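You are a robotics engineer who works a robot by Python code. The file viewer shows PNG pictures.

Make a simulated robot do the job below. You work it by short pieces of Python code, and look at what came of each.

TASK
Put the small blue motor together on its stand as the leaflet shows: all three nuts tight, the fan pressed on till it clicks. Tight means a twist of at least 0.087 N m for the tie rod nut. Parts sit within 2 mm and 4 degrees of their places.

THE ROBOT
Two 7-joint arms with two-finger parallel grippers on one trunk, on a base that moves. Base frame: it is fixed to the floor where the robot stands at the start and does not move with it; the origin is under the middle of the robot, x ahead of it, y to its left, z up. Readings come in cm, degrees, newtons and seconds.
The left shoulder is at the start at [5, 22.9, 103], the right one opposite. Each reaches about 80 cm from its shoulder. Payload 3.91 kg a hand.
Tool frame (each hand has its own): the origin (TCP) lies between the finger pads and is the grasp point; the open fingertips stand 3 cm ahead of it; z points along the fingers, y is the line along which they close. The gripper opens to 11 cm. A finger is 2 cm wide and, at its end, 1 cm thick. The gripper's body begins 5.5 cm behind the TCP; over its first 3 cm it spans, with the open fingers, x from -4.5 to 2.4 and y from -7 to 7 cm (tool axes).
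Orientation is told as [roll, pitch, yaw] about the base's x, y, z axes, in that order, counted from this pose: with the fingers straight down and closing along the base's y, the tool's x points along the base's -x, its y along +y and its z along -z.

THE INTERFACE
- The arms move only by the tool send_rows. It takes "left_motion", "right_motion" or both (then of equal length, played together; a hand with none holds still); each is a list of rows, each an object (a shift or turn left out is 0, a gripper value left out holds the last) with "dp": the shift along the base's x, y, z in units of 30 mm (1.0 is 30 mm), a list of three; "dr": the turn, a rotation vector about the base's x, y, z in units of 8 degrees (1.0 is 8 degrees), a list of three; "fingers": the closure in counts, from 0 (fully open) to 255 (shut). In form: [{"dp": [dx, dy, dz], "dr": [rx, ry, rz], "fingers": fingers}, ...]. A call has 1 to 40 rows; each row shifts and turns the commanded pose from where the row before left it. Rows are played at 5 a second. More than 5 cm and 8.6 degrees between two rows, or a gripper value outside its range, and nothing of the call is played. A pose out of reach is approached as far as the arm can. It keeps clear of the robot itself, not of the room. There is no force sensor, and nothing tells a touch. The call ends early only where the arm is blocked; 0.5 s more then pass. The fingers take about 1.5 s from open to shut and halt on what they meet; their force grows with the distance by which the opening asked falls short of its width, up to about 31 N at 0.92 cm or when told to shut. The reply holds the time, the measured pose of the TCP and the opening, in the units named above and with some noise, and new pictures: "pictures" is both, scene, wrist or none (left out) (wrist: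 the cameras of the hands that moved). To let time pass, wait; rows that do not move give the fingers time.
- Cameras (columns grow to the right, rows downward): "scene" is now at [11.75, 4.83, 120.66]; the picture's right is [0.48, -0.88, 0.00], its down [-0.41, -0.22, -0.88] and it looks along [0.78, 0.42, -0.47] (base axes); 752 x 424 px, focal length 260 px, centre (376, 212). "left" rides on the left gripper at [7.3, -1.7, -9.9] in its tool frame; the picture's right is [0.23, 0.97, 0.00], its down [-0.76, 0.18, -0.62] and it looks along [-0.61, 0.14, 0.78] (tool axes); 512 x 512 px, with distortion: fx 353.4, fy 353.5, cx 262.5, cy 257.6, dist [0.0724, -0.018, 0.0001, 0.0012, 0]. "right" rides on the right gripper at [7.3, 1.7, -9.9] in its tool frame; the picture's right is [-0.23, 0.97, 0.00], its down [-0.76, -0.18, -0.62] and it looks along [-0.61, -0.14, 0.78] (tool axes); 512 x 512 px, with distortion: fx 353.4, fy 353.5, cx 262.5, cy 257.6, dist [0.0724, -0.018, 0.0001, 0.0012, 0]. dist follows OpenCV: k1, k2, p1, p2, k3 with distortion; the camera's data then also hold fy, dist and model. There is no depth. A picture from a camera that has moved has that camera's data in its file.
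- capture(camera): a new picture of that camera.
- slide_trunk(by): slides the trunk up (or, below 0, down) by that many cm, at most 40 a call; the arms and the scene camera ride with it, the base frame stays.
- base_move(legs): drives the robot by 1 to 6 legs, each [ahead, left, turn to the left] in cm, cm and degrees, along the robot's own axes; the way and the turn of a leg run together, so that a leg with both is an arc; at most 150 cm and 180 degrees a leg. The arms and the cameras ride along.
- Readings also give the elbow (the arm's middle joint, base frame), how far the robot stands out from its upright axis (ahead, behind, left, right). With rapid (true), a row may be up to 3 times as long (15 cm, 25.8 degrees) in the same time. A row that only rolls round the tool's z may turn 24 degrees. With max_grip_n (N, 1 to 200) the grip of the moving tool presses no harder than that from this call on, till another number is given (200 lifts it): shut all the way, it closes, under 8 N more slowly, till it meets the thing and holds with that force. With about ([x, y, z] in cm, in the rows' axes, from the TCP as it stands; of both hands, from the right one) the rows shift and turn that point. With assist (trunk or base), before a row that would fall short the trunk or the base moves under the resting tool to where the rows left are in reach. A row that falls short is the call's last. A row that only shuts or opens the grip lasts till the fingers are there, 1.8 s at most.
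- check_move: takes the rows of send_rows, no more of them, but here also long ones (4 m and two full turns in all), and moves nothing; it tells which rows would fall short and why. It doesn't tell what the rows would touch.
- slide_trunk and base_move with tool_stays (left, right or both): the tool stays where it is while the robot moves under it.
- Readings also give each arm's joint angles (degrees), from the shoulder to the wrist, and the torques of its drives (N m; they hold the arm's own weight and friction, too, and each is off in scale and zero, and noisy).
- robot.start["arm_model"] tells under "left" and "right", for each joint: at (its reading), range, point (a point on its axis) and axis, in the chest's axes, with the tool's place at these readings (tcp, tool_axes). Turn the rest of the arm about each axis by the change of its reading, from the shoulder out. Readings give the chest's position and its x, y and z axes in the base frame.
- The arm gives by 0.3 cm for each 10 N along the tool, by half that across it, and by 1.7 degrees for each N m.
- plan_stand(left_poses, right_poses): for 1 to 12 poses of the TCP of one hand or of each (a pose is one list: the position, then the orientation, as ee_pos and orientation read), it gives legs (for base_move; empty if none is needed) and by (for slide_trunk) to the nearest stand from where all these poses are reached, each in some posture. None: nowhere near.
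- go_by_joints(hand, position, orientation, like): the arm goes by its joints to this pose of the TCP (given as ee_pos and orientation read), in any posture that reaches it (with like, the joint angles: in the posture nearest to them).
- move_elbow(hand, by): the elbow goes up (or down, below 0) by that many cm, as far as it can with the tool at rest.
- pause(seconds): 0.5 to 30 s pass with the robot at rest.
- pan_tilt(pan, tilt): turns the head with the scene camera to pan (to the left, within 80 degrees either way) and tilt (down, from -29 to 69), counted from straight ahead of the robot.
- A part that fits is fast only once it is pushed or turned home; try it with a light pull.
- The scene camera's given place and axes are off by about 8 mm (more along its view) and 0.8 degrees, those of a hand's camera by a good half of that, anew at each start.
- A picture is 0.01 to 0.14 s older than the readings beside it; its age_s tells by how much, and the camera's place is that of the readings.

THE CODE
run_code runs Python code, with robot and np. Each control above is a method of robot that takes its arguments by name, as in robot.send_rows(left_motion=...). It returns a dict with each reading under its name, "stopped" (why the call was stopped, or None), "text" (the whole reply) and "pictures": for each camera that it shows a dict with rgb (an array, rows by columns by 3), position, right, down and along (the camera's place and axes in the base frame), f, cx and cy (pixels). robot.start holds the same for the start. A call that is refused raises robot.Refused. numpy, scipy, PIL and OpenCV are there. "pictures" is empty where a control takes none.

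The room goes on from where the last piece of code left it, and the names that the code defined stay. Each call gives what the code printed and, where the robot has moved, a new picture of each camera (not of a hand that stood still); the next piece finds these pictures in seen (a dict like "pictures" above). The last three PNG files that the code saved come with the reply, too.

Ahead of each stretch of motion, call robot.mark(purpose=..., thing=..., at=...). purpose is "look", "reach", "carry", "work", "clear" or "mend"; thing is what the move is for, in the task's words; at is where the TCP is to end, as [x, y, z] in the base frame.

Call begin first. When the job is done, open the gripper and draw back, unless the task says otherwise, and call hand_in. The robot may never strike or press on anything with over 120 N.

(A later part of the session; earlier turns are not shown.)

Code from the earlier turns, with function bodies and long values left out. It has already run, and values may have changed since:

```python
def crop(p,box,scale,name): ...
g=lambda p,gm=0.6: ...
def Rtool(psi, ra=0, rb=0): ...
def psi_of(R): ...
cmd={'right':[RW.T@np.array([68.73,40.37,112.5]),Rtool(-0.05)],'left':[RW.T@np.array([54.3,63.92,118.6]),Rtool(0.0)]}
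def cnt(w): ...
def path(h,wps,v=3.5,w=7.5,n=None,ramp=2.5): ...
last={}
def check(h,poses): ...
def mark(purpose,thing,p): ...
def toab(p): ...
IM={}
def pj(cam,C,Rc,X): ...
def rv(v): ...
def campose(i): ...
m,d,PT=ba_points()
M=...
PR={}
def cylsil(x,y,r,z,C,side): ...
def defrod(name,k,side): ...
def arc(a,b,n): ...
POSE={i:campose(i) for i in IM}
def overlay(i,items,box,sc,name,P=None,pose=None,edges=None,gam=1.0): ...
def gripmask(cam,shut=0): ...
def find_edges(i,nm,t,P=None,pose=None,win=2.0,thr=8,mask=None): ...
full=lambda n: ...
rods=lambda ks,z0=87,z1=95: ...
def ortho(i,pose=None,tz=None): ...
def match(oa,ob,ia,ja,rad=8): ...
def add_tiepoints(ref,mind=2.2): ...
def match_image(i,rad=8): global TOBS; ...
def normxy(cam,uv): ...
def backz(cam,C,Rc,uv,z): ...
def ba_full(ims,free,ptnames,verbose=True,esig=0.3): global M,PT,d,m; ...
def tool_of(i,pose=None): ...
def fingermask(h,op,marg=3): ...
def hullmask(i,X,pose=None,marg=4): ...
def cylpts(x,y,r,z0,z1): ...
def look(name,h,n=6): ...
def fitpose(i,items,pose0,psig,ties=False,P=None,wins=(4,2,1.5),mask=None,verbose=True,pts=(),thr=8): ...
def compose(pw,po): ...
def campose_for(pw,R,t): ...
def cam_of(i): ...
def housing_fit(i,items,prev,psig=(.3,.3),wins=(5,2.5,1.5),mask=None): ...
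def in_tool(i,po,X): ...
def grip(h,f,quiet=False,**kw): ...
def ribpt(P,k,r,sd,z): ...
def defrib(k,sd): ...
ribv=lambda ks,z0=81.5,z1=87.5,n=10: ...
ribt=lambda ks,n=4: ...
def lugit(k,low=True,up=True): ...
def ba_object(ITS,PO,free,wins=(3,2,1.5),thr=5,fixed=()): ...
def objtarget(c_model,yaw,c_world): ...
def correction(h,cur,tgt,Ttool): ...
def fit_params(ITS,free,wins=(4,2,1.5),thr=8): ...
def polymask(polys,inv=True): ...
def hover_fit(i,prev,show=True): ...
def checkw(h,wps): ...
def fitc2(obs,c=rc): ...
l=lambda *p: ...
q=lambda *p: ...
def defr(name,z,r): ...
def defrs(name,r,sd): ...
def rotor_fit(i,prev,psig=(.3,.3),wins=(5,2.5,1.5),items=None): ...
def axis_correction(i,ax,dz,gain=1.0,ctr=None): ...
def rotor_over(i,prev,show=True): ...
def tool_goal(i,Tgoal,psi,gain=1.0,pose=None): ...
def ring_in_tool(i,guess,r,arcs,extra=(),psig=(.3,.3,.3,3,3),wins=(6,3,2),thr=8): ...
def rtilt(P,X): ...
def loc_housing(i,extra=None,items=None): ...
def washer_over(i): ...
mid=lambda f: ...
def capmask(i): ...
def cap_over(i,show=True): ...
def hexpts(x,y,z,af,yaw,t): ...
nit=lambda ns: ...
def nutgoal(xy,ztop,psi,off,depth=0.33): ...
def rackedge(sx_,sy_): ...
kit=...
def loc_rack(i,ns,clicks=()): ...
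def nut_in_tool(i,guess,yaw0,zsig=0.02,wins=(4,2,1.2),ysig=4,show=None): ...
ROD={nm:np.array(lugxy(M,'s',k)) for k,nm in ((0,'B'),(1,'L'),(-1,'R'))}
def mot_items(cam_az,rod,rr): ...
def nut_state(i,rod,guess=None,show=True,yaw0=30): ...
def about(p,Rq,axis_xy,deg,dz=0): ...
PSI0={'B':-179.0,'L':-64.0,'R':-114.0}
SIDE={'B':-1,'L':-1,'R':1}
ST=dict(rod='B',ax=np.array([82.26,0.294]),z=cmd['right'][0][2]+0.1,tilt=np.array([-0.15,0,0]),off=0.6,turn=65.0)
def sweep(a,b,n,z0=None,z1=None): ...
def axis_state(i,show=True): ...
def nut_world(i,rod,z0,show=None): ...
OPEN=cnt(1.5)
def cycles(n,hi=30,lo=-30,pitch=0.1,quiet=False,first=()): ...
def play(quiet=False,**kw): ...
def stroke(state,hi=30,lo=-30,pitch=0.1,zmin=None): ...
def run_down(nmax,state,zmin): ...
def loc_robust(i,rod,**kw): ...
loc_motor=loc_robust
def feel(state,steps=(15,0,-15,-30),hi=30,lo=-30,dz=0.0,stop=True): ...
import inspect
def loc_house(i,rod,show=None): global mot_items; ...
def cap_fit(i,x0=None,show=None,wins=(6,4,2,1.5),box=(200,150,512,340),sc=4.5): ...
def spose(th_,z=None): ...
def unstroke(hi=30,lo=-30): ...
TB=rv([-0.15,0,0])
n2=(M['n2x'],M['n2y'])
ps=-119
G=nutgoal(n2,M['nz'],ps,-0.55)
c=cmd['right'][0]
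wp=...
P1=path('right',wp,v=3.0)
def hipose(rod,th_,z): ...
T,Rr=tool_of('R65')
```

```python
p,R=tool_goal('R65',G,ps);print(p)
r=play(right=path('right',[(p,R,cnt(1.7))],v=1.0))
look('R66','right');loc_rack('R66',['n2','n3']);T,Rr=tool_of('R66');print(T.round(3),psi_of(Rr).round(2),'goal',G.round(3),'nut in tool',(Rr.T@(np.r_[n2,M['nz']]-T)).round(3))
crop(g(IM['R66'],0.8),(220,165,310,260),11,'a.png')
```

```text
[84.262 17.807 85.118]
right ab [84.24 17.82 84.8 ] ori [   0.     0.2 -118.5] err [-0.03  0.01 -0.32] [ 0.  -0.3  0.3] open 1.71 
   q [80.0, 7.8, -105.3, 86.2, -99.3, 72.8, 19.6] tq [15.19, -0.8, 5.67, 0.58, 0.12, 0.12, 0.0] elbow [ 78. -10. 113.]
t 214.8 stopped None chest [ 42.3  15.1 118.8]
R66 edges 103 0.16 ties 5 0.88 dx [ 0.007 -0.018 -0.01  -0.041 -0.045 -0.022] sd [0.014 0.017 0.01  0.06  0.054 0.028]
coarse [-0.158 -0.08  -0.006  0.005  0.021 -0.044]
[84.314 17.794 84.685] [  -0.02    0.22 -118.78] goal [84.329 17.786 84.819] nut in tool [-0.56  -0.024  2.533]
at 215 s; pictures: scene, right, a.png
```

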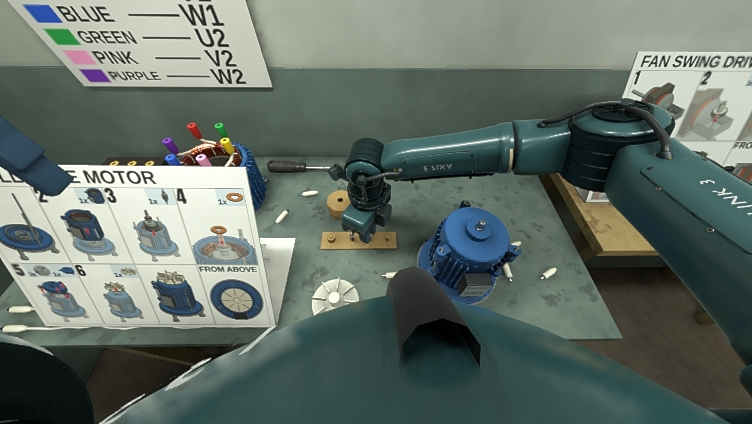

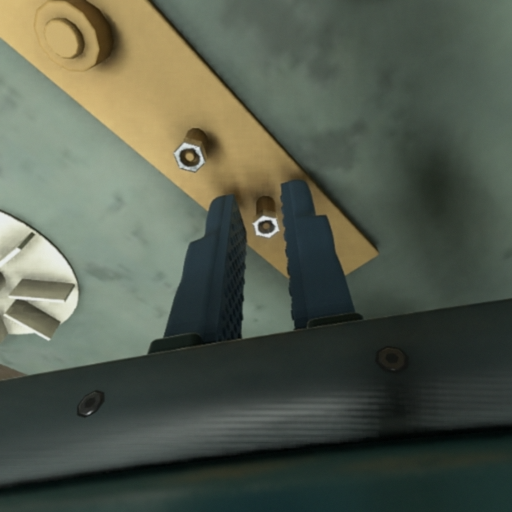

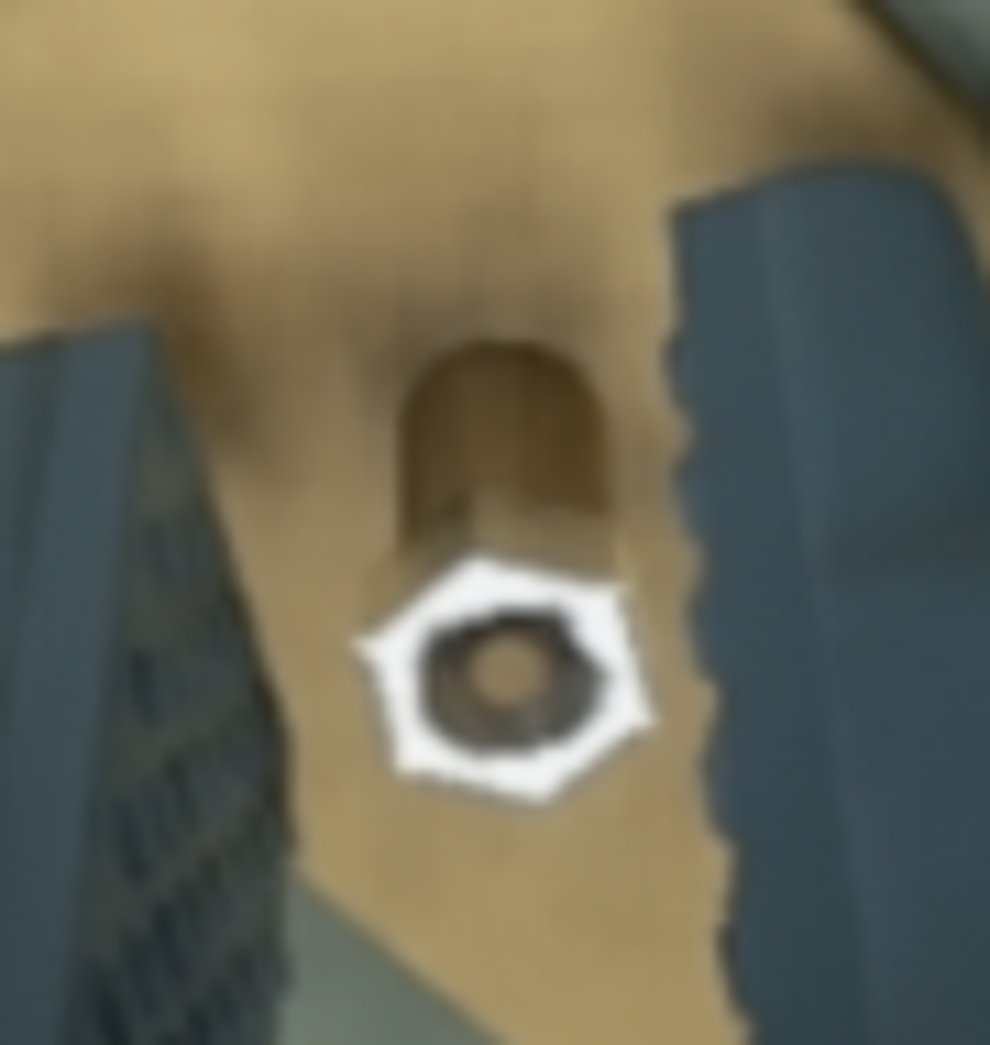

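```python
r=grip('right',255,max_grip_n=15)
HL=hipose('L',30,100.3)
mark('carry','second tie rod nut',HL[0])
r=play(right=path('right',[(cmd['right'][0]+[0,0,2.0],cmd['right'][1],None)],v=1.0))
look('R67','right');x=nut_in_tool('R67',[-0.56,-0.04,2.533],30,show='a.png');NT=x[:3]
```

```text
right ab [84.23 17.81 84.81] ori [   0.1    0.2 -119. ] err [-0.03  0.   -0.31] [-0.  -0.3 -0.2] open 0.94 
   q [80.0, 7.9, -105.3, 86.2, -99.3, 72.8, 20.0] tq [13.79, -1.22, 5.77, 0.08, 0.09, 0.16, 0.07] elbow [ 78. -10. 113.]
t 215.5 stopped None chest [ 42.3  15.1 118.8]
right ab [84.23 17.82 86.81] ori [   0.     0.2 -119. ] err [-0.04  0.01 -0.31] [ 0.  -0.3 -0.2] open 0.93 
   q [82.0, 8.5, -103.9, 88.0, -97.8, 74.6, 20.5] tq [13.65, -0.8, 5.79, 0.01, 0.05, 0.09, 0.11] elbow [ 78. -10. 114.]
t 216.7 stopped None chest [ 42.3  15.1 118.8]
R67 nut [-0.547 -0.038  2.534 35.798 -1.001  2.751] n 20 mad 0.23
at 217 s; pictures: scene, right, a.png
```

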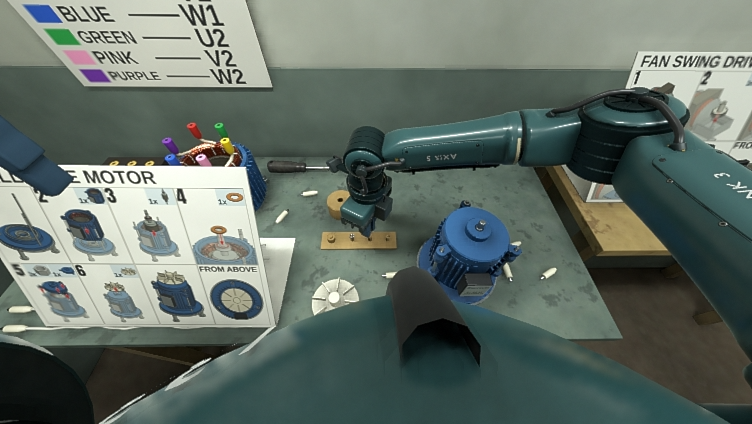

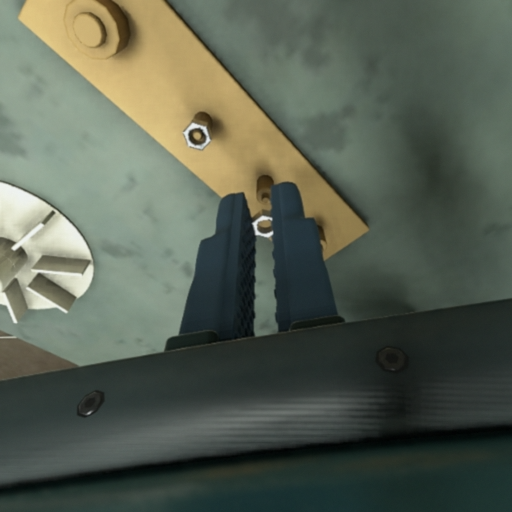

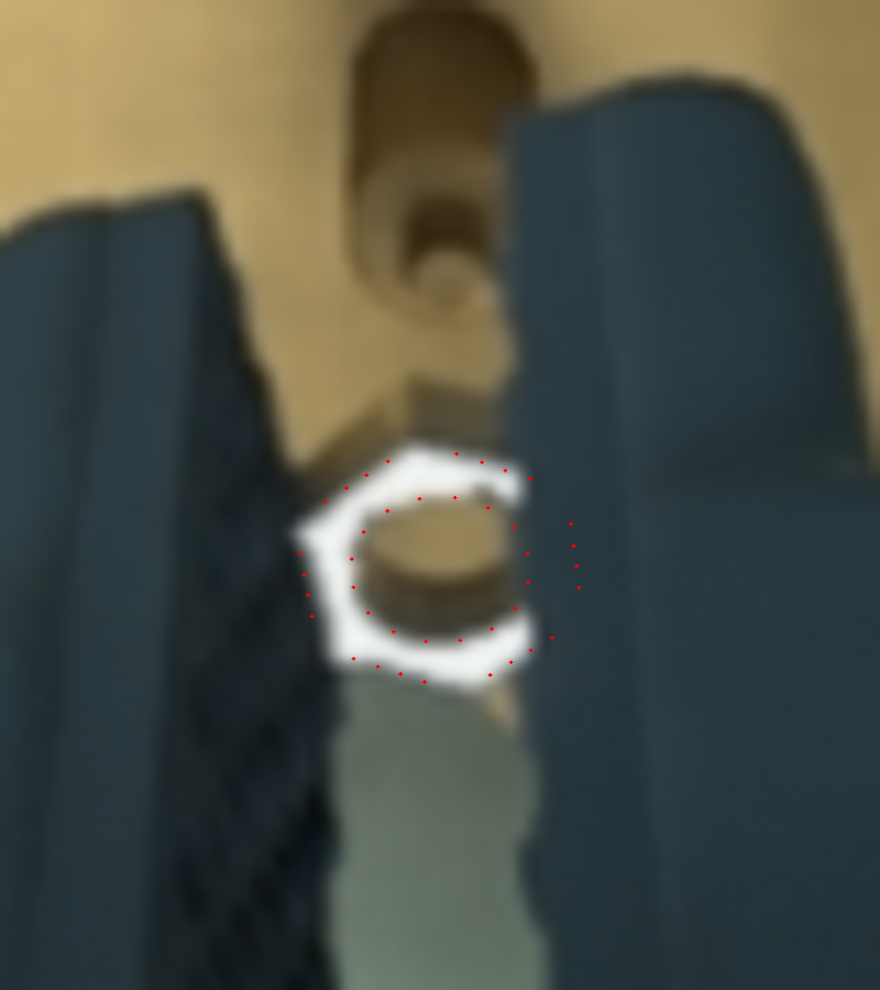

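```python
ST=dict(rod='L',ax=np.array(ROD['L'],float),z=100.6,tilt=np.array([-0.15,0,0]),off=0.55,turn=0,n=0)
H=spose(30)
wp=[(np.array([83.3,17.3,93]),TB@Rtool(-108),None),(np.array([79.5,14.5,101]),TB@Rtool(-78),None),(np.array([74.0,8.3,102.3]),TB@Rtool(-42),None),(H[0]+[0,0,1.0],H[1],None),(H[0],H[1],None)]
r=play(right=path('right',wp,v=3.0,ramp=3))
look('R68','right');T,Rr=loc_motor('R68','L',show='b.png')
x=nut_in_tool('R68',NT,35,show='a.png')
print('nut top - rod tip',(T+Rr@x[:3]-np.r_[ROD['L'],M['rodz']]).round(3),psi_of(Rr).round(2),T.round(3))
```

```text
right ab [ 72.55   6.35 100.48] ori [ -0.2  -0.3 -34.1] err [-0.08  0.1  -0.12] [-0.2 -0.1 -0.1] open 0.93 
   q [95.4, 34.2, -93.7, 131.0, -87.0, 86.9, -49.4] tq [10.82, -0.03, 5.21, -0.94, 0.16, 0.04, 0.01] elbow [ 74. -23. 121.]
t 220.2 stopped None chest [ 42.4  15.1 118.7]
R68 edges 162 0.43 ties 0  dx [-0.062 -0.266  0.265 -0.547  0.157 -0.041] sd [0.019 0.018 0.016 0.051 0.055 0.051]
R68 nut [-0.556 -0.028  2.534 30.222  0.279 -0.137] n 16 mad 0.13
nut top - rod tip [ 0.161 -0.422  0.691] [ -0.24  -0.68 -34.  ] [72.773  5.853 99.998]
at 220 s; pictures: scene, right, b.png, a.png
```

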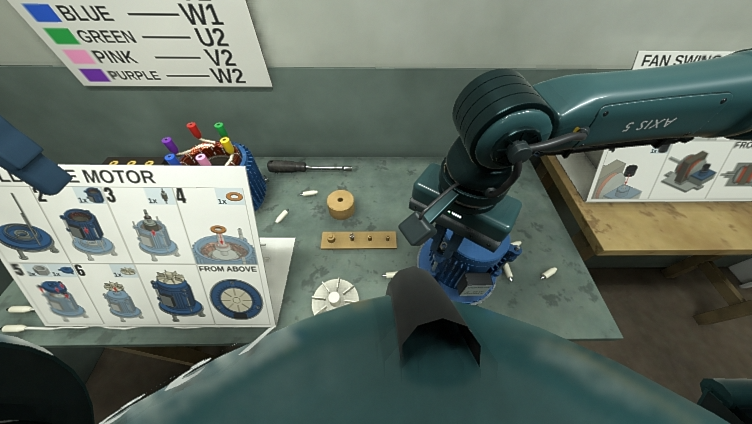

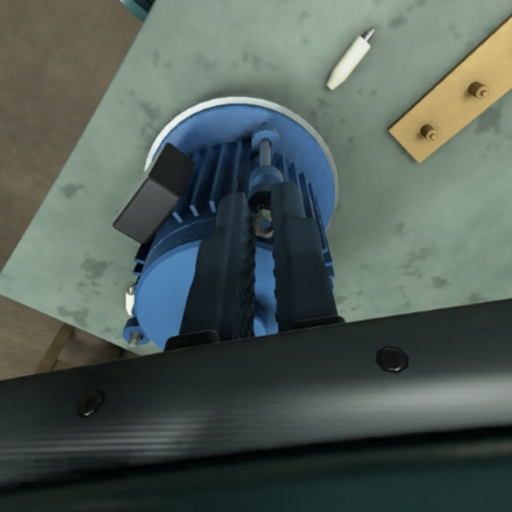

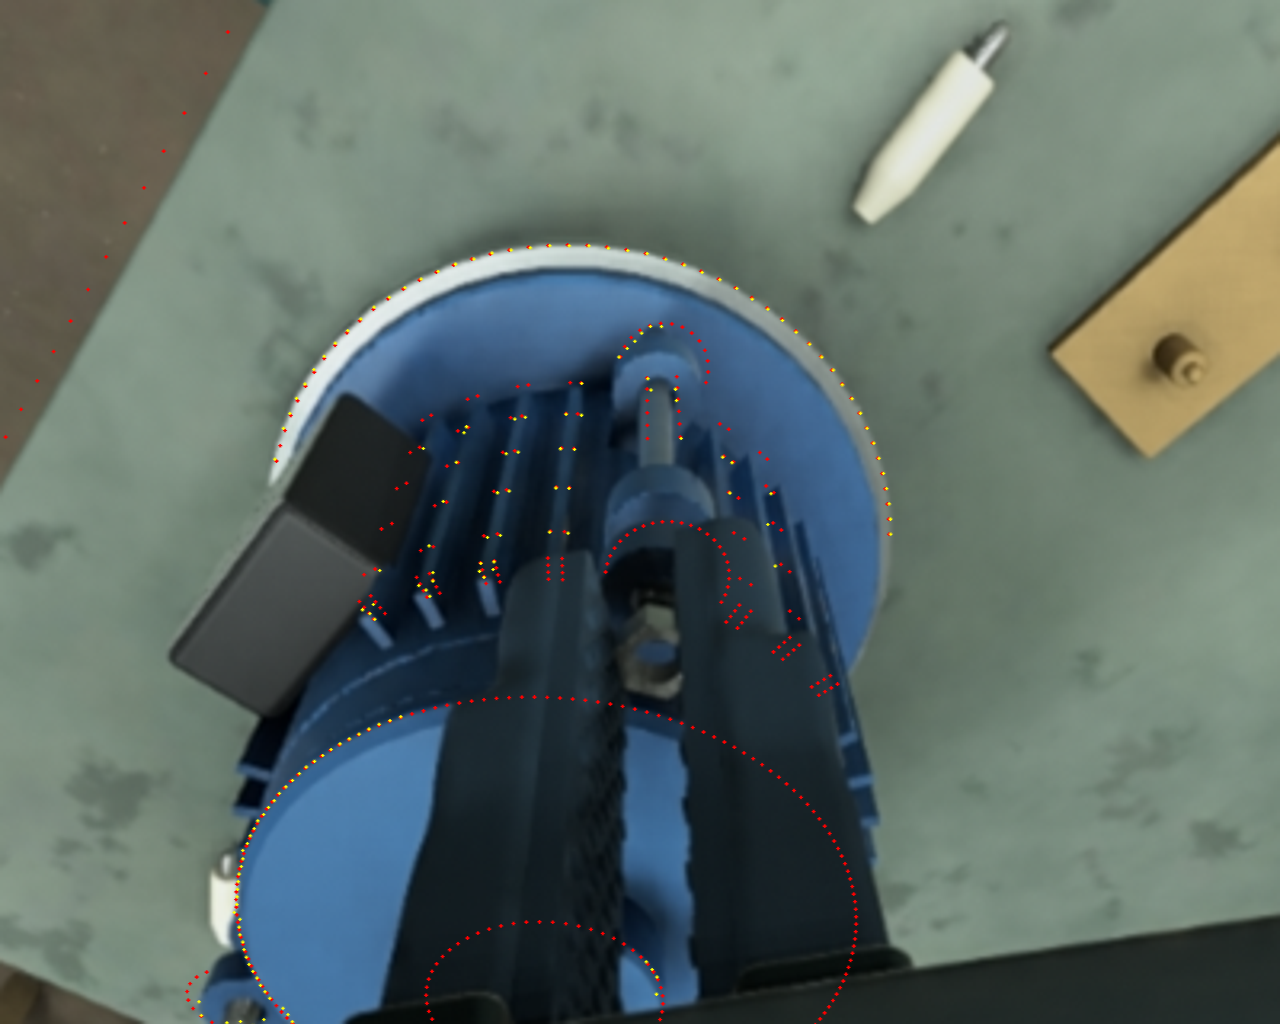

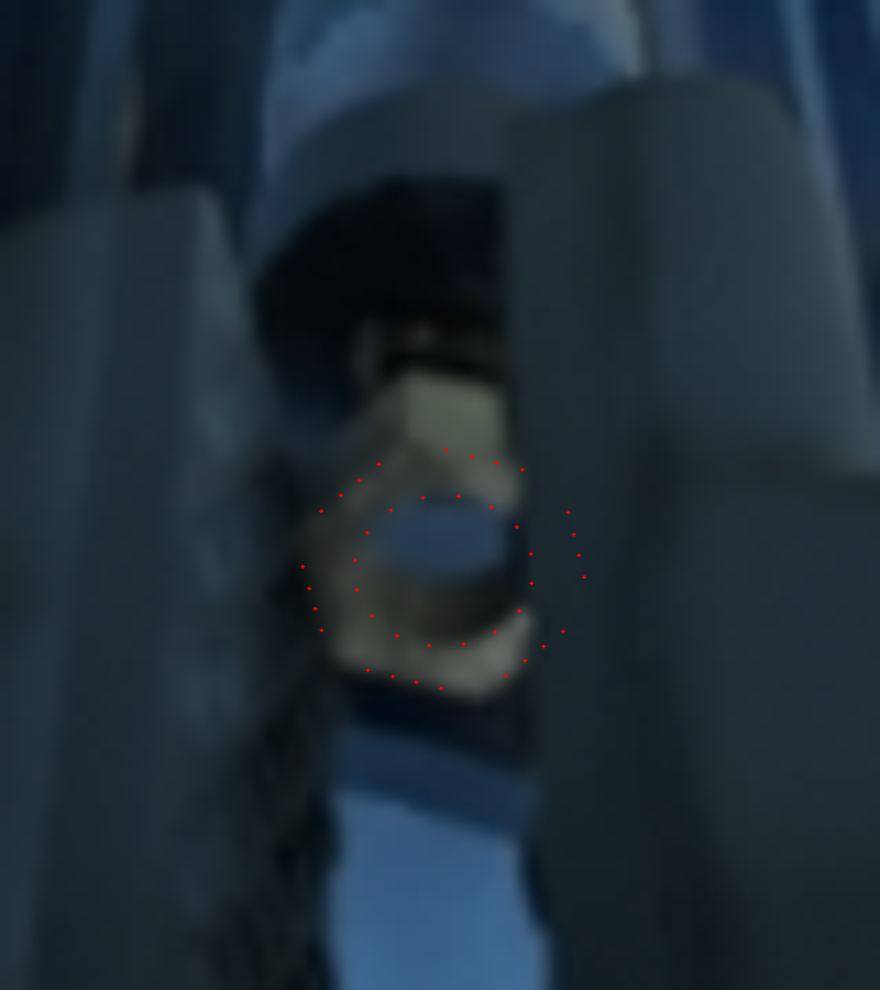

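```python
from scipy.ndimage import gaussian_filter
def items_for(i,rod,p0,cap=True):
    az=np.degrees(np.arctan2(p0[0][1]-M['hy'],p0[0][0]-M['hx']));rr=np.hypot(p0[0][1]-M['hy'],p0[0][0]-M['hx'])
    its=[x for x in mot_items(az,rod,rr) if cap or not x[0].startswith('c')]
    body=hullmask(i,cylpts(M['cx'],M['cy'],5.9,87,97.0),pose=p0,marg=2)
    its=[(nm,t) if nm not in('edge','fl') else (nm,t[[not(0<=u<512 and 0<=v<512) or not body[int(v),int(u)] for u,v in pj('right',*p0,PR[nm](M,t,p0[0]))]]) for nm,t in its]
    return [x for x in its if len(x[1])]
def loc2(i,rod,cap=True,show=None,rng=0.48,extra=(),top=6,box=(60,20,460,340),sc=3.2,ties=True):
    d[i]=np.zeros(6);p0=campose(i);its=items_for(i,rod,p0,cap)+list(extra)
    T,Rr=tool_of(i,p0);gap=hullmask(i,np.array([T+Rr@[x,y,z] for x in(-1.2,1.2) for y in(-.6,.6) for z in (2.0,3.3)]),pose=p0,marg=2);mk=IM[i]['mask']|gap
    X=np.vstack([PR[nm](M,np.array(t,float),p0[0]) for nm,t in its]);X2=np.vstack([PR[nm](M,np.array(t,float)+0.01,p0[0]) for nm,t in its])
    uv=pj('right',*p0,X);tg=pj('right',*p0,X2)-uv;tg/=np.linalg.norm(tg,axis=1)[:,None];n=np.c_[tg[:,1],-tg[:,0]]
    ok=np.array([10<u<502 and 10<v<502 and not mk[int(v),int(u)] for u,v in uv]);X,uv,n=X[ok],uv[ok],n[ok]
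    J=np.stack([(pj('right',p0[0]+0.1*e,p0[1],X)-uv)/0.1 for e in np.eye(3)],-1)
    img=np.sqrt(IM[i]['rgb'].astype(float))*16
    gx=gaussian_filter(img,(0.9,0.9,0),order=(0,1,0));gy=gaussian_filter(img,(0.9,0.9,0),order=(1,0,0))
    ax=np.arange(-rng,rng+.001,0.04);G_=np.array(np.meshgrid(ax,ax,ax)).reshape(3,-1).T
    U=uv[None]+np.einsum('nij,kj->kni',J,G_);ui=np.clip(U[...,0].astype(int),0,511);vi=np.clip(U[...,1].astype(int),0,511)
    s=np.zeros(U.shape[:2])
    for c in range(3): s+=(gx[vi,ui,c]*n[:,0]+gy[vi,ui,c]*n[:,1])**2
    S=np.minimum(np.sqrt(s),10).mean(1)-0.5*(G_**2).sum(1);cands=[]
    for k in np.argsort(-S):
        if all(np.linalg.norm(G_[k]-c)>0.15 for c in cands): cands.append(G_[k])
        if len(cands)>=top: break
    res=[]
    for c in cands:
        q=fitpose(i,its,(p0[0]+c,p0[1]),(.1,.06),wins=(2.5,2,1.5),mask=mk,thr=6,verbose=False)
        res.append((int(sum((abs(e['off'])<0.5).sum() for e in last['es'])),q))
    res.sort(key=lambda x:-x[0]);q=res[0][1]
    print('cands',[(a,(b[0]-p0[0]).round(2).tolist()) for a,b in res[:3]],'of',len(X))
    POSE[i]=fitpose(i,its,(q[0],p0[1]),(.2,.06),wins=(2,1.5),mask=mk,thr=6,ties=ties)
    if show: overlay(i,its,box,sc,show,edges=last['es'],gam=0.8)
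    return tool_of(i)
T,Rr=loc2('R68','L',show='b.png')
print('nut top - rod tip',(T+Rr@x[:3]-np.r_[ROD['L'],M['rodz']]).round(3),psi_of(Rr).round(2),T.round(3))
```

```text
cands [(173, [-0.08, 0.04, -0.01]), (171, [-0.08, 0.04, -0.01]), (171, [-0.08, 0.03, -0.01])] of 234
R68 edges 221 0.36 ties 12 0.24 dx [ 0.011 -0.018 -0.017 -0.09   0.004  0.087] sd [0.008 0.011 0.011 0.029 0.017 0.027]
nut top - rod tip [-0.133  0.056  0.993] [ -0.17  -0.22 -34.2 ] [ 72.496   6.319 100.305]
at 220 s; pictures: b.png
```

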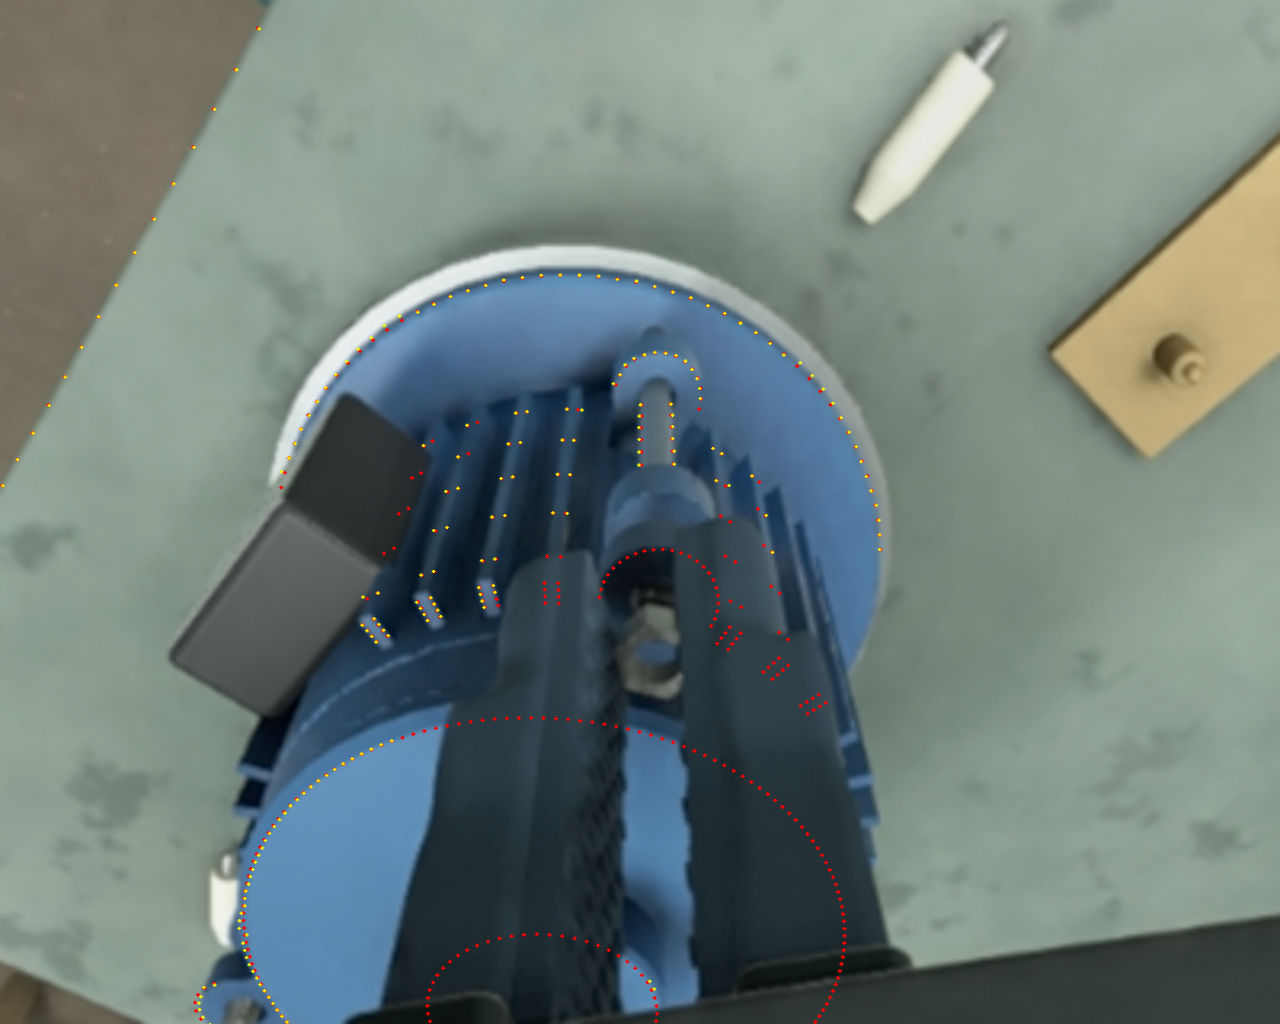

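```python
loc_motor=lambda i,rod,**kw:loc2(i,rod,**kw)
NT=x[:3].copy()
ST['ax']=ST['ax']+[0.133,-0.056];ST['z']-=0.36;ST['tilt']=np.array([0.0,0.1,0])
r=play(right=path('right',[(*spose(30),None)],v=0.3))
look('R69','right');T,Rr=loc2('R69','L');print('nut top - rod tip',(T+Rr@NT-np.r_[ROD['L'],M['rodz']]).round(3),psi_of(Rr).round(2),T.round(3))
crop(g(IM['R69'],0.6),(220,165,310,260),11,'a.png')
```

```text
right ab [ 72.74   6.29 100.09] ori [  0.    0.  -34.3] err [-0.03  0.09 -0.15] [-0.  -0.1 -0.3] open 0.93 
   q [94.9, 34.3, -94.1, 130.8, -87.8, 86.5, -49.7] tq [10.32, -0.61, 5.2, -0.37, 0.01, 0.19, 0.16] elbow [ 74. -24. 121.]
t 221.1 stopped None chest [ 42.4  15.1 118.7]
cands [(166, [-0.12, 0.11, -0.01]), (166, [-0.12, 0.11, -0.01]), (162, [-0.12, 0.11, -0.01])] of 228
R69 edges 217 0.37 ties 12 0.32 dx [-0.005  0.012  0.006 -0.078  0.054  0.042] sd [0.008 0.011 0.011 0.029 0.018 0.027]
nut top - rod tip [-0.001  0.054  0.611] [ -0.03  -0.09 -34.26] [72.629  6.309 99.924]
at 221 s; pictures: scene, right, a.png
```

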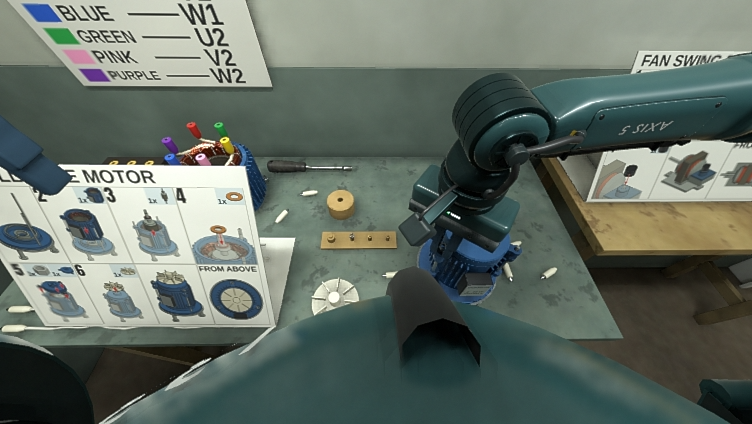

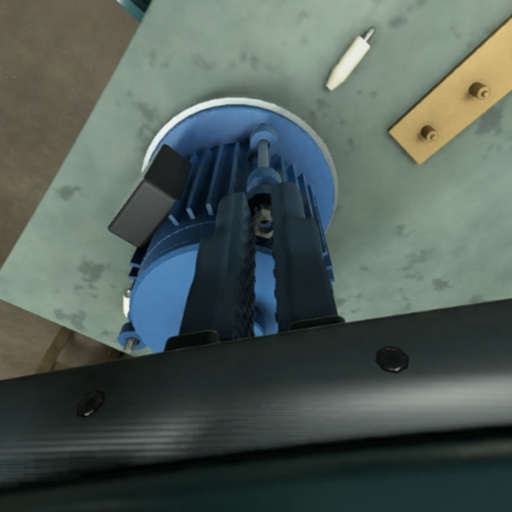

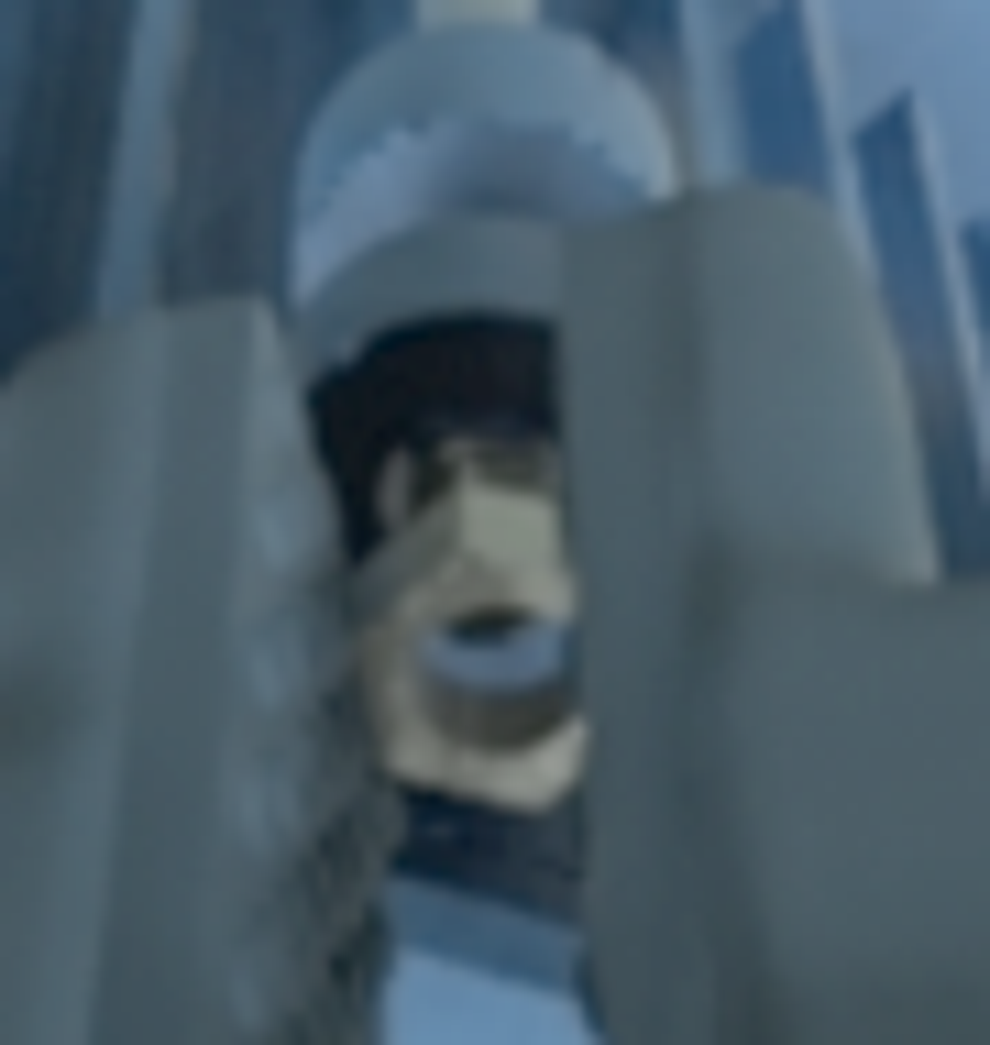

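```python
ST['ax']=ST['ax']+[0.0,-0.07];ST['z']-=0.5
r=play(right=path('right',[(*spose(30),None)],v=0.2))
look('R70','right');T,Rr=loc2('R70','L');x=nut_in_tool('R70',NT,30);print('nut top - rod tip',(T+Rr@x[:3]-np.r_[ROD['L'],M['rodz']]).round(3),psi_of(Rr).round(2),T.round(3))
crop(g(IM['R70'],0.6),(220,165,310,260),11,'a.png')
```

```text
right ab [72.64  6.3  99.63] ori [  0.    0.  -34.1] err [-0.13  0.18 -0.11] [-0.  -0.1 -0.1] open 0.93 
   q [94.4, 34.5, -94.5, 131.0, -88.5, 86.2, -49.7] tq [9.77, 0.76, 4.04, -0.65, -0.04, 0.59, -0.04] elbow [ 74. -24. 121.]
t 222.2 stopped None chest [ 42.4  15.1 118.7]
cands [(166, [-0.15, 0.09, -0.05]), (165, [-0.14, 0.09, -0.05]), (163, [-0.15, 0.09, -0.05])] of 225
R70 edges 214 0.39 ties 13 0.23 dx [-0.004  0.012  0.006 -0.04   0.02   0.067] sd [0.007 0.009 0.011 0.025 0.016 0.026]
R70 nut [-0.518 -0.004  2.534 29.435  0.484 -2.477] n 18 mad 0.12
nut top - rod tip [-0.048  0.04   0.248] [  0.02  -0.09 -34.24] [72.599  6.251 99.561]
at 222 s; pictures: scene, right, a.png
```

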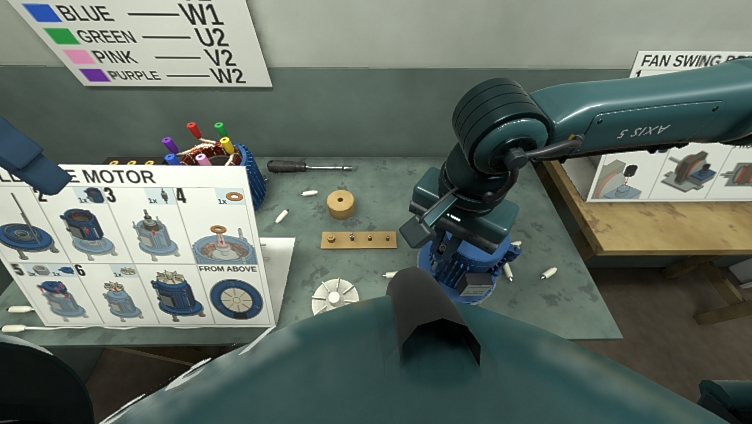

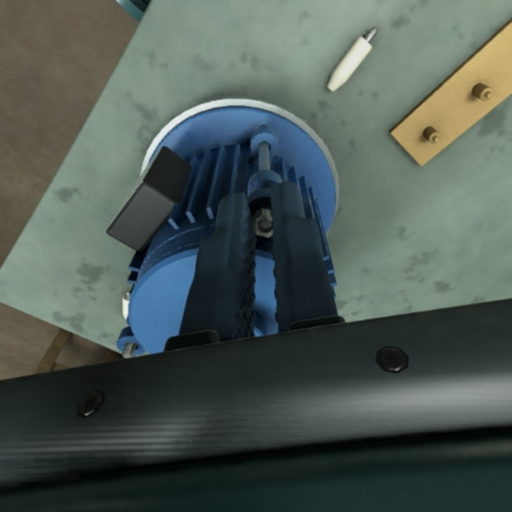

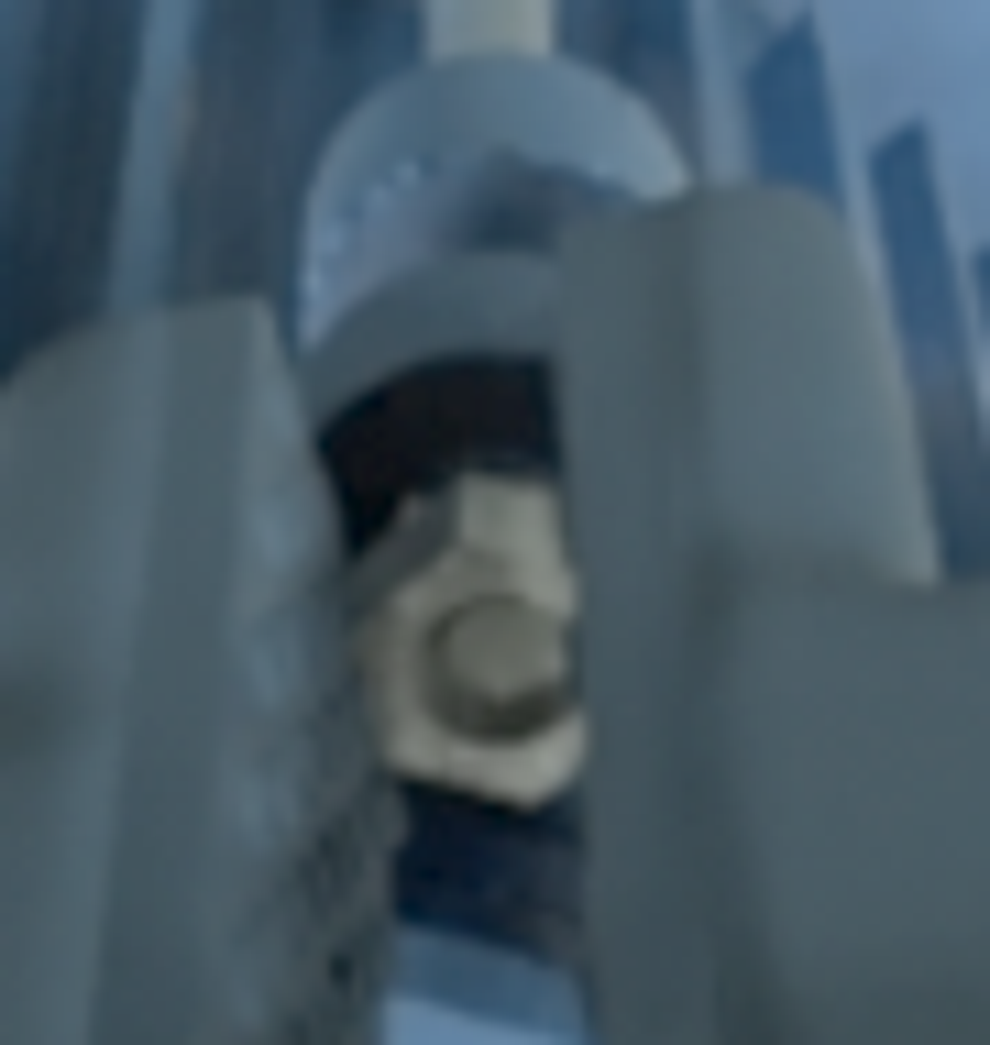

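```python
mark('work','second tie rod nut',spose(30,99.45)[0])
ST['off']=0.56
rows=sweep(30,-30,5,ST['z'],ST['z']+0.03)+[(*spose(-30,ST['z']+0.03),None)];ST['z']+=0.03
r=play(right=rows,rapid=True,max_grip_n=200)
look('R71','right');T,Rr=loc2('R71','L');print('axis in tool',(Rr.T@(np.r_[ROD['L'],T[2]-2.7]-T)).round(3),'tip z',(T+Rr@[0,0,3])[2],psi_of(Rr).round(2))
crop(g(IM['R71'],0.6),(220,165,310,260),11,'b.png')
```

```text
right ab [73.04  6.31 99.68] ori [ -0.5   0.4 -94.1] err [-0.24 -0.03 -0.09] [ 0.4  0.4 -0.1] open 0.92 
   q [94.5, 34.4, -94.6, 129.8, -88.2, 85.6, 9.2] tq [10.66, 1.13, 4.33, -1.8, -0.56, 0.69, -0.03] elbow [ 74. -24. 121.]
t 223.6 stopped None chest [ 42.3  15.1 118.7]
cands [(216, [-0.02, 0.07, 0.02]), (215, [-0.02, 0.07, 0.02]), (214, [-0.02, 0.07, 0.02])] of 274
R71 edges 243 0.23 ties 5 0.28 dx [-0.013 -0.011 -0.01   0.116  0.043  0.046] sd [0.009 0.009 0.011 0.03  0.026 0.027]
axis in tool [-0.537 -0.029  2.696] tip z 96.56396111426308 [ -0.3    0.46 -94.15]
at 224 s; pictures: scene, right, b.png
```

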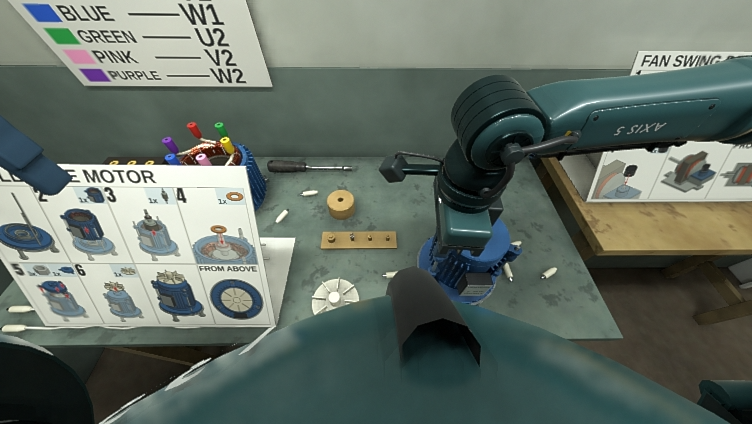

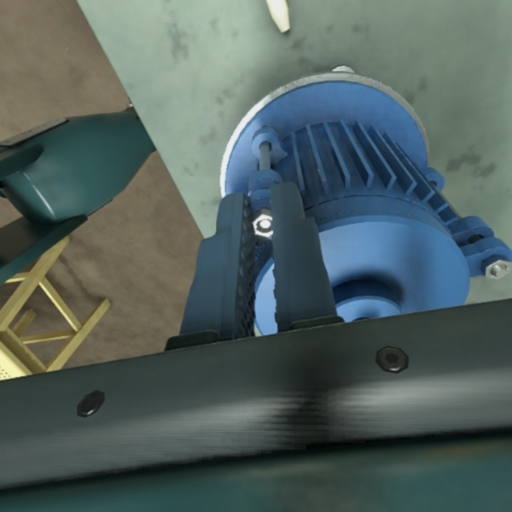

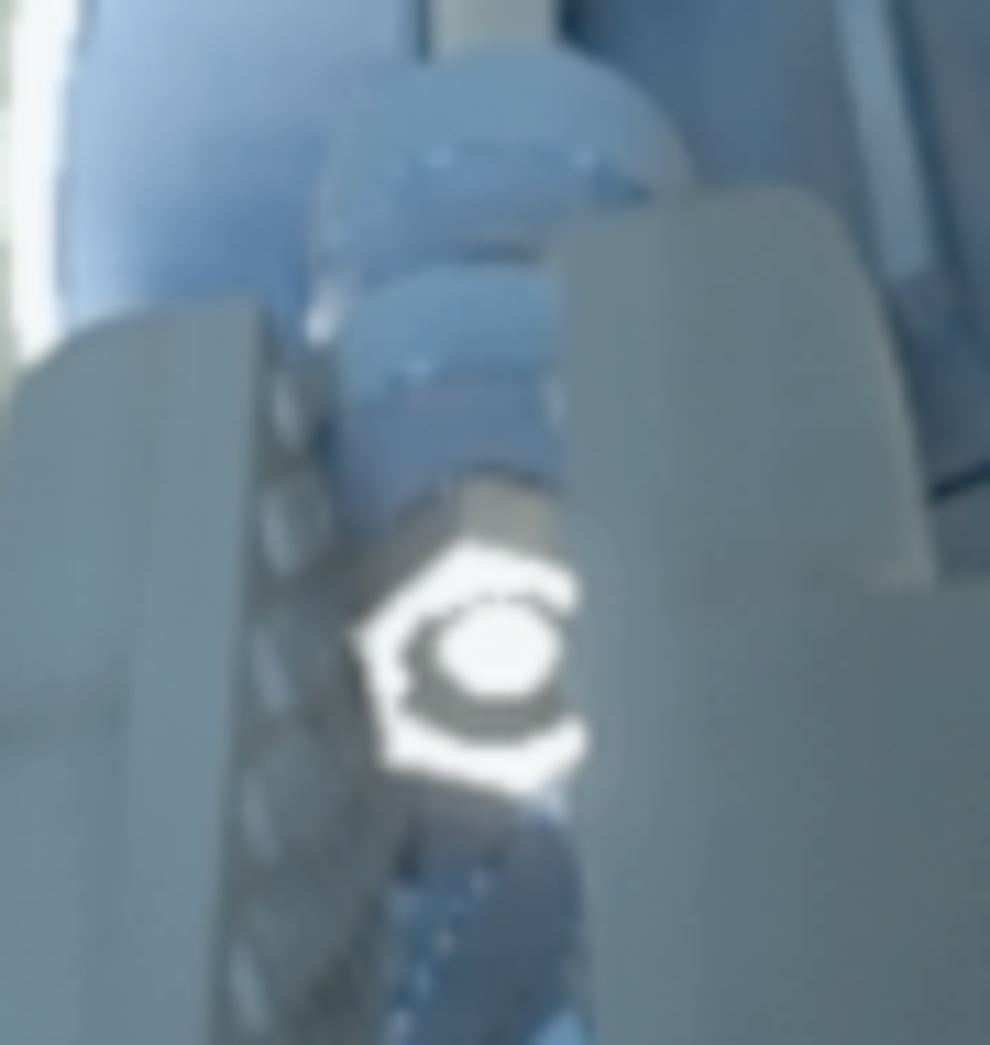

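```python
ST['ax']=ST['ax']+[-0.03,0.0]
r=play(right=[(*spose(-30),OPEN)]+sweep(-30,30,3)+[(*spose(30),None)],rapid=True);ST['n']=1
def axis_state(i,show=True,z0=None,cap=True):
    T,Rr=loc2(i,ST['rod'],cap=cap);a=Rr.T@(np.r_[ROD[ST['rod']],T[2]-2.7]-T)
    want=np.array([SIDE[ST['rod']]*ST['off'],-0.04,a[2]]);dv=Rr@(a-want)
    print('fingertip z',round(float((T+Rr@[0,0,3])[2]),3),'axis in tool',a.round(3),'shift wanted',dv[:2].round(3),psi_of(Rr).round(2),'open',IM[i]['open'])
    if z0: nut_world(i,ST['rod'],z0,show='a.png' if show else None)
    elif show: crop(g(IM[i],0.7),(220,165,310,260),11,'a.png')
    return T,Rr,dv
look('R72','right');T,Rr,dv=axis_state('R72',z0=96.97)
```

```text
right ab [72.62  5.97 99.43] ori [  0.    0.  -34.1] err [-0.11 -0.16 -0.34] [-0.  -0.1 -0.1] open 1.49 
   q [94.4, 34.8, -94.2, 131.1, -88.3, 86.3, -49.9] tq [11.51, -1.29, 5.53, -1.4, 0.17, 0.19, 0.11] elbow [ 74. -24. 120.]
t 225.2 stopped None chest [ 42.4  15.2 118.5]
cands [(151, [-0.18, 0.1, -0.07]), (150, [-0.17, 0.1, -0.07]), (150, [-0.17, 0.09, -0.07])] of 216
R72 edges 198 0.38 ties 14 0.29 dx [ 0.007 -0.023 -0.037 -0.093  0.108  0.029] sd [0.008 0.011 0.013 0.031 0.018 0.026]
fingertip z 96.429 axis in tool [-0.541  0.128  2.7  ] shift wanted [0.079 0.15 ] [  0.15   0.02 -34.1 ] open 1.49
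nut top 97.007 gap over lug 0.477 flats 55.6 n 19 mad 0.16
at 225 s; pictures: scene, right, a.png
```

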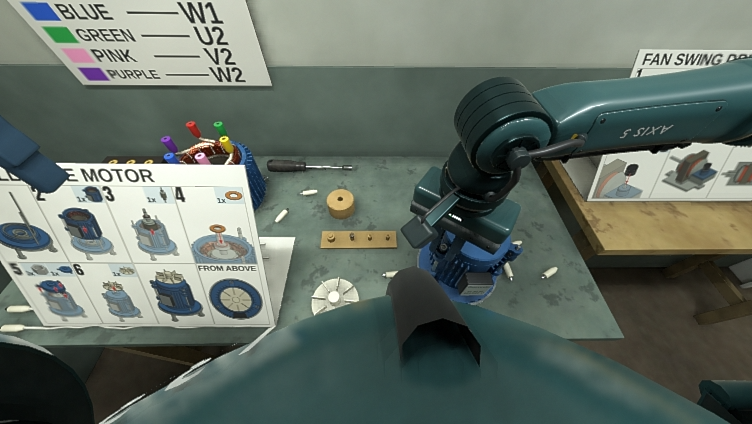

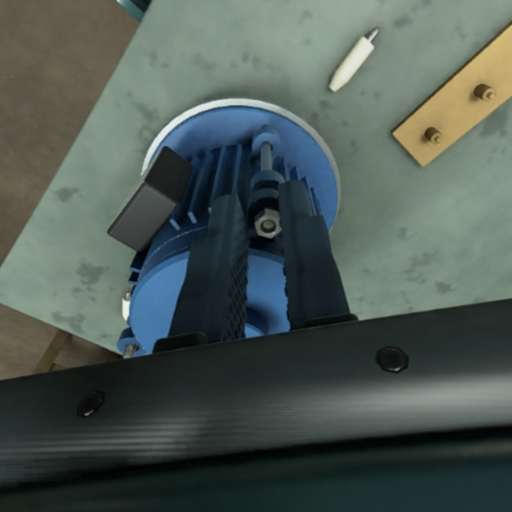

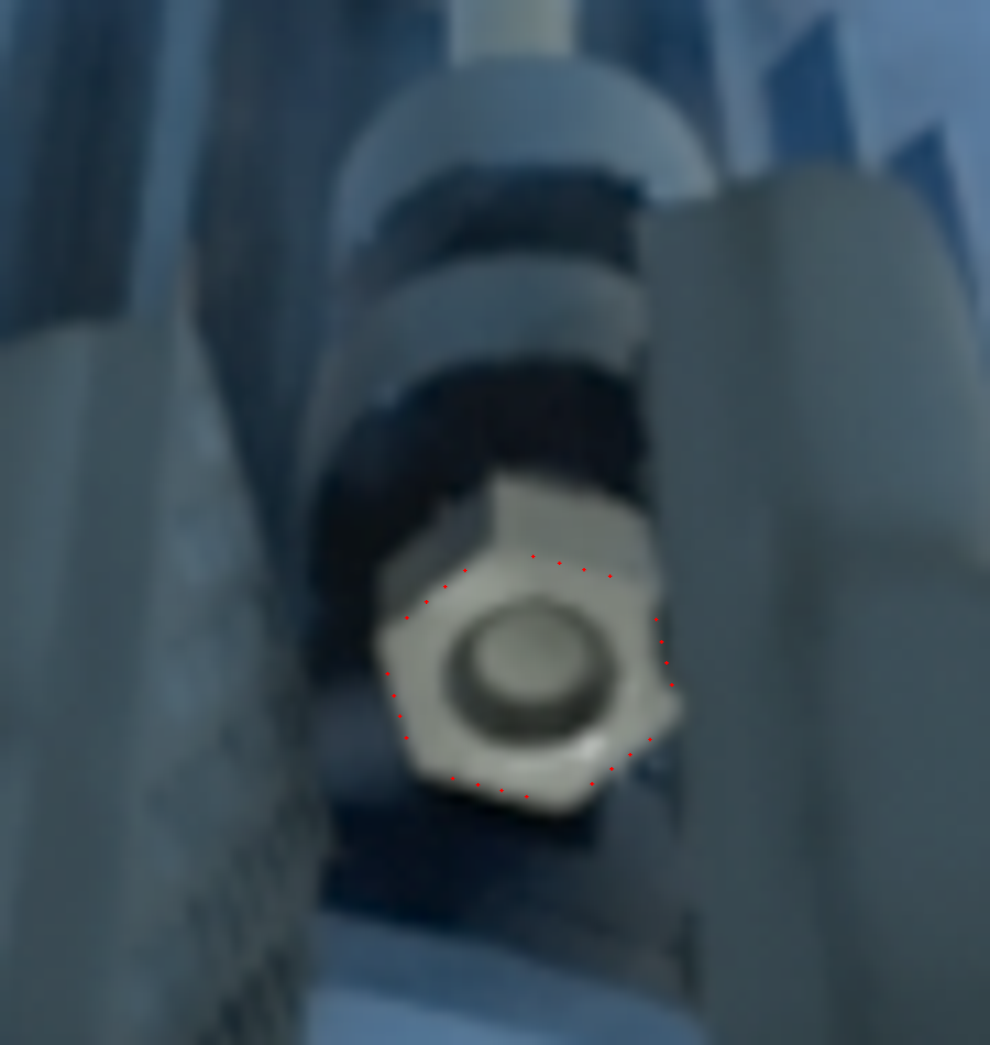

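```python
ST['ax']=ST['ax']+[0.04,0.13];ST['clo']=np.array([-0.12,-0.05]);ST['z']+=0.08
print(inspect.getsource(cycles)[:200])
r=cycles(4,pitch=0.07,first=[(*spose(30),None)]);ST['n']+=4
look('R73','right');T,Rr,dv=axis_state('R73',z0=96.94)
```

```text
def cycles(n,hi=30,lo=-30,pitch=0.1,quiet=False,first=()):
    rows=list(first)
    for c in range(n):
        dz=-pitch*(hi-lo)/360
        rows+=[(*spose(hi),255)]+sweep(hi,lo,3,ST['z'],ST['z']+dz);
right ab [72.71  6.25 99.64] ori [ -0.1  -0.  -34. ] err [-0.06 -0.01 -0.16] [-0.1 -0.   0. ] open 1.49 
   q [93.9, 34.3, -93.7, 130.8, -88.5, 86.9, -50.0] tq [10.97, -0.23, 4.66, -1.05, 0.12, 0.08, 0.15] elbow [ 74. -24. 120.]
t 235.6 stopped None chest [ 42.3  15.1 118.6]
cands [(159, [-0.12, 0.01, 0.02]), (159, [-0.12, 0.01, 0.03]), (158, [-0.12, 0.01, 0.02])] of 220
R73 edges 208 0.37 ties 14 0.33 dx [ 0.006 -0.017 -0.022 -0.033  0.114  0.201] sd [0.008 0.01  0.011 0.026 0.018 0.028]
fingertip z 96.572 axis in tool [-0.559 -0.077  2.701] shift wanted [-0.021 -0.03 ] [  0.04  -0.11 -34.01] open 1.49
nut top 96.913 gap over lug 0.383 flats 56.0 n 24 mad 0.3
at 236 s; pictures: scene, a.png
```

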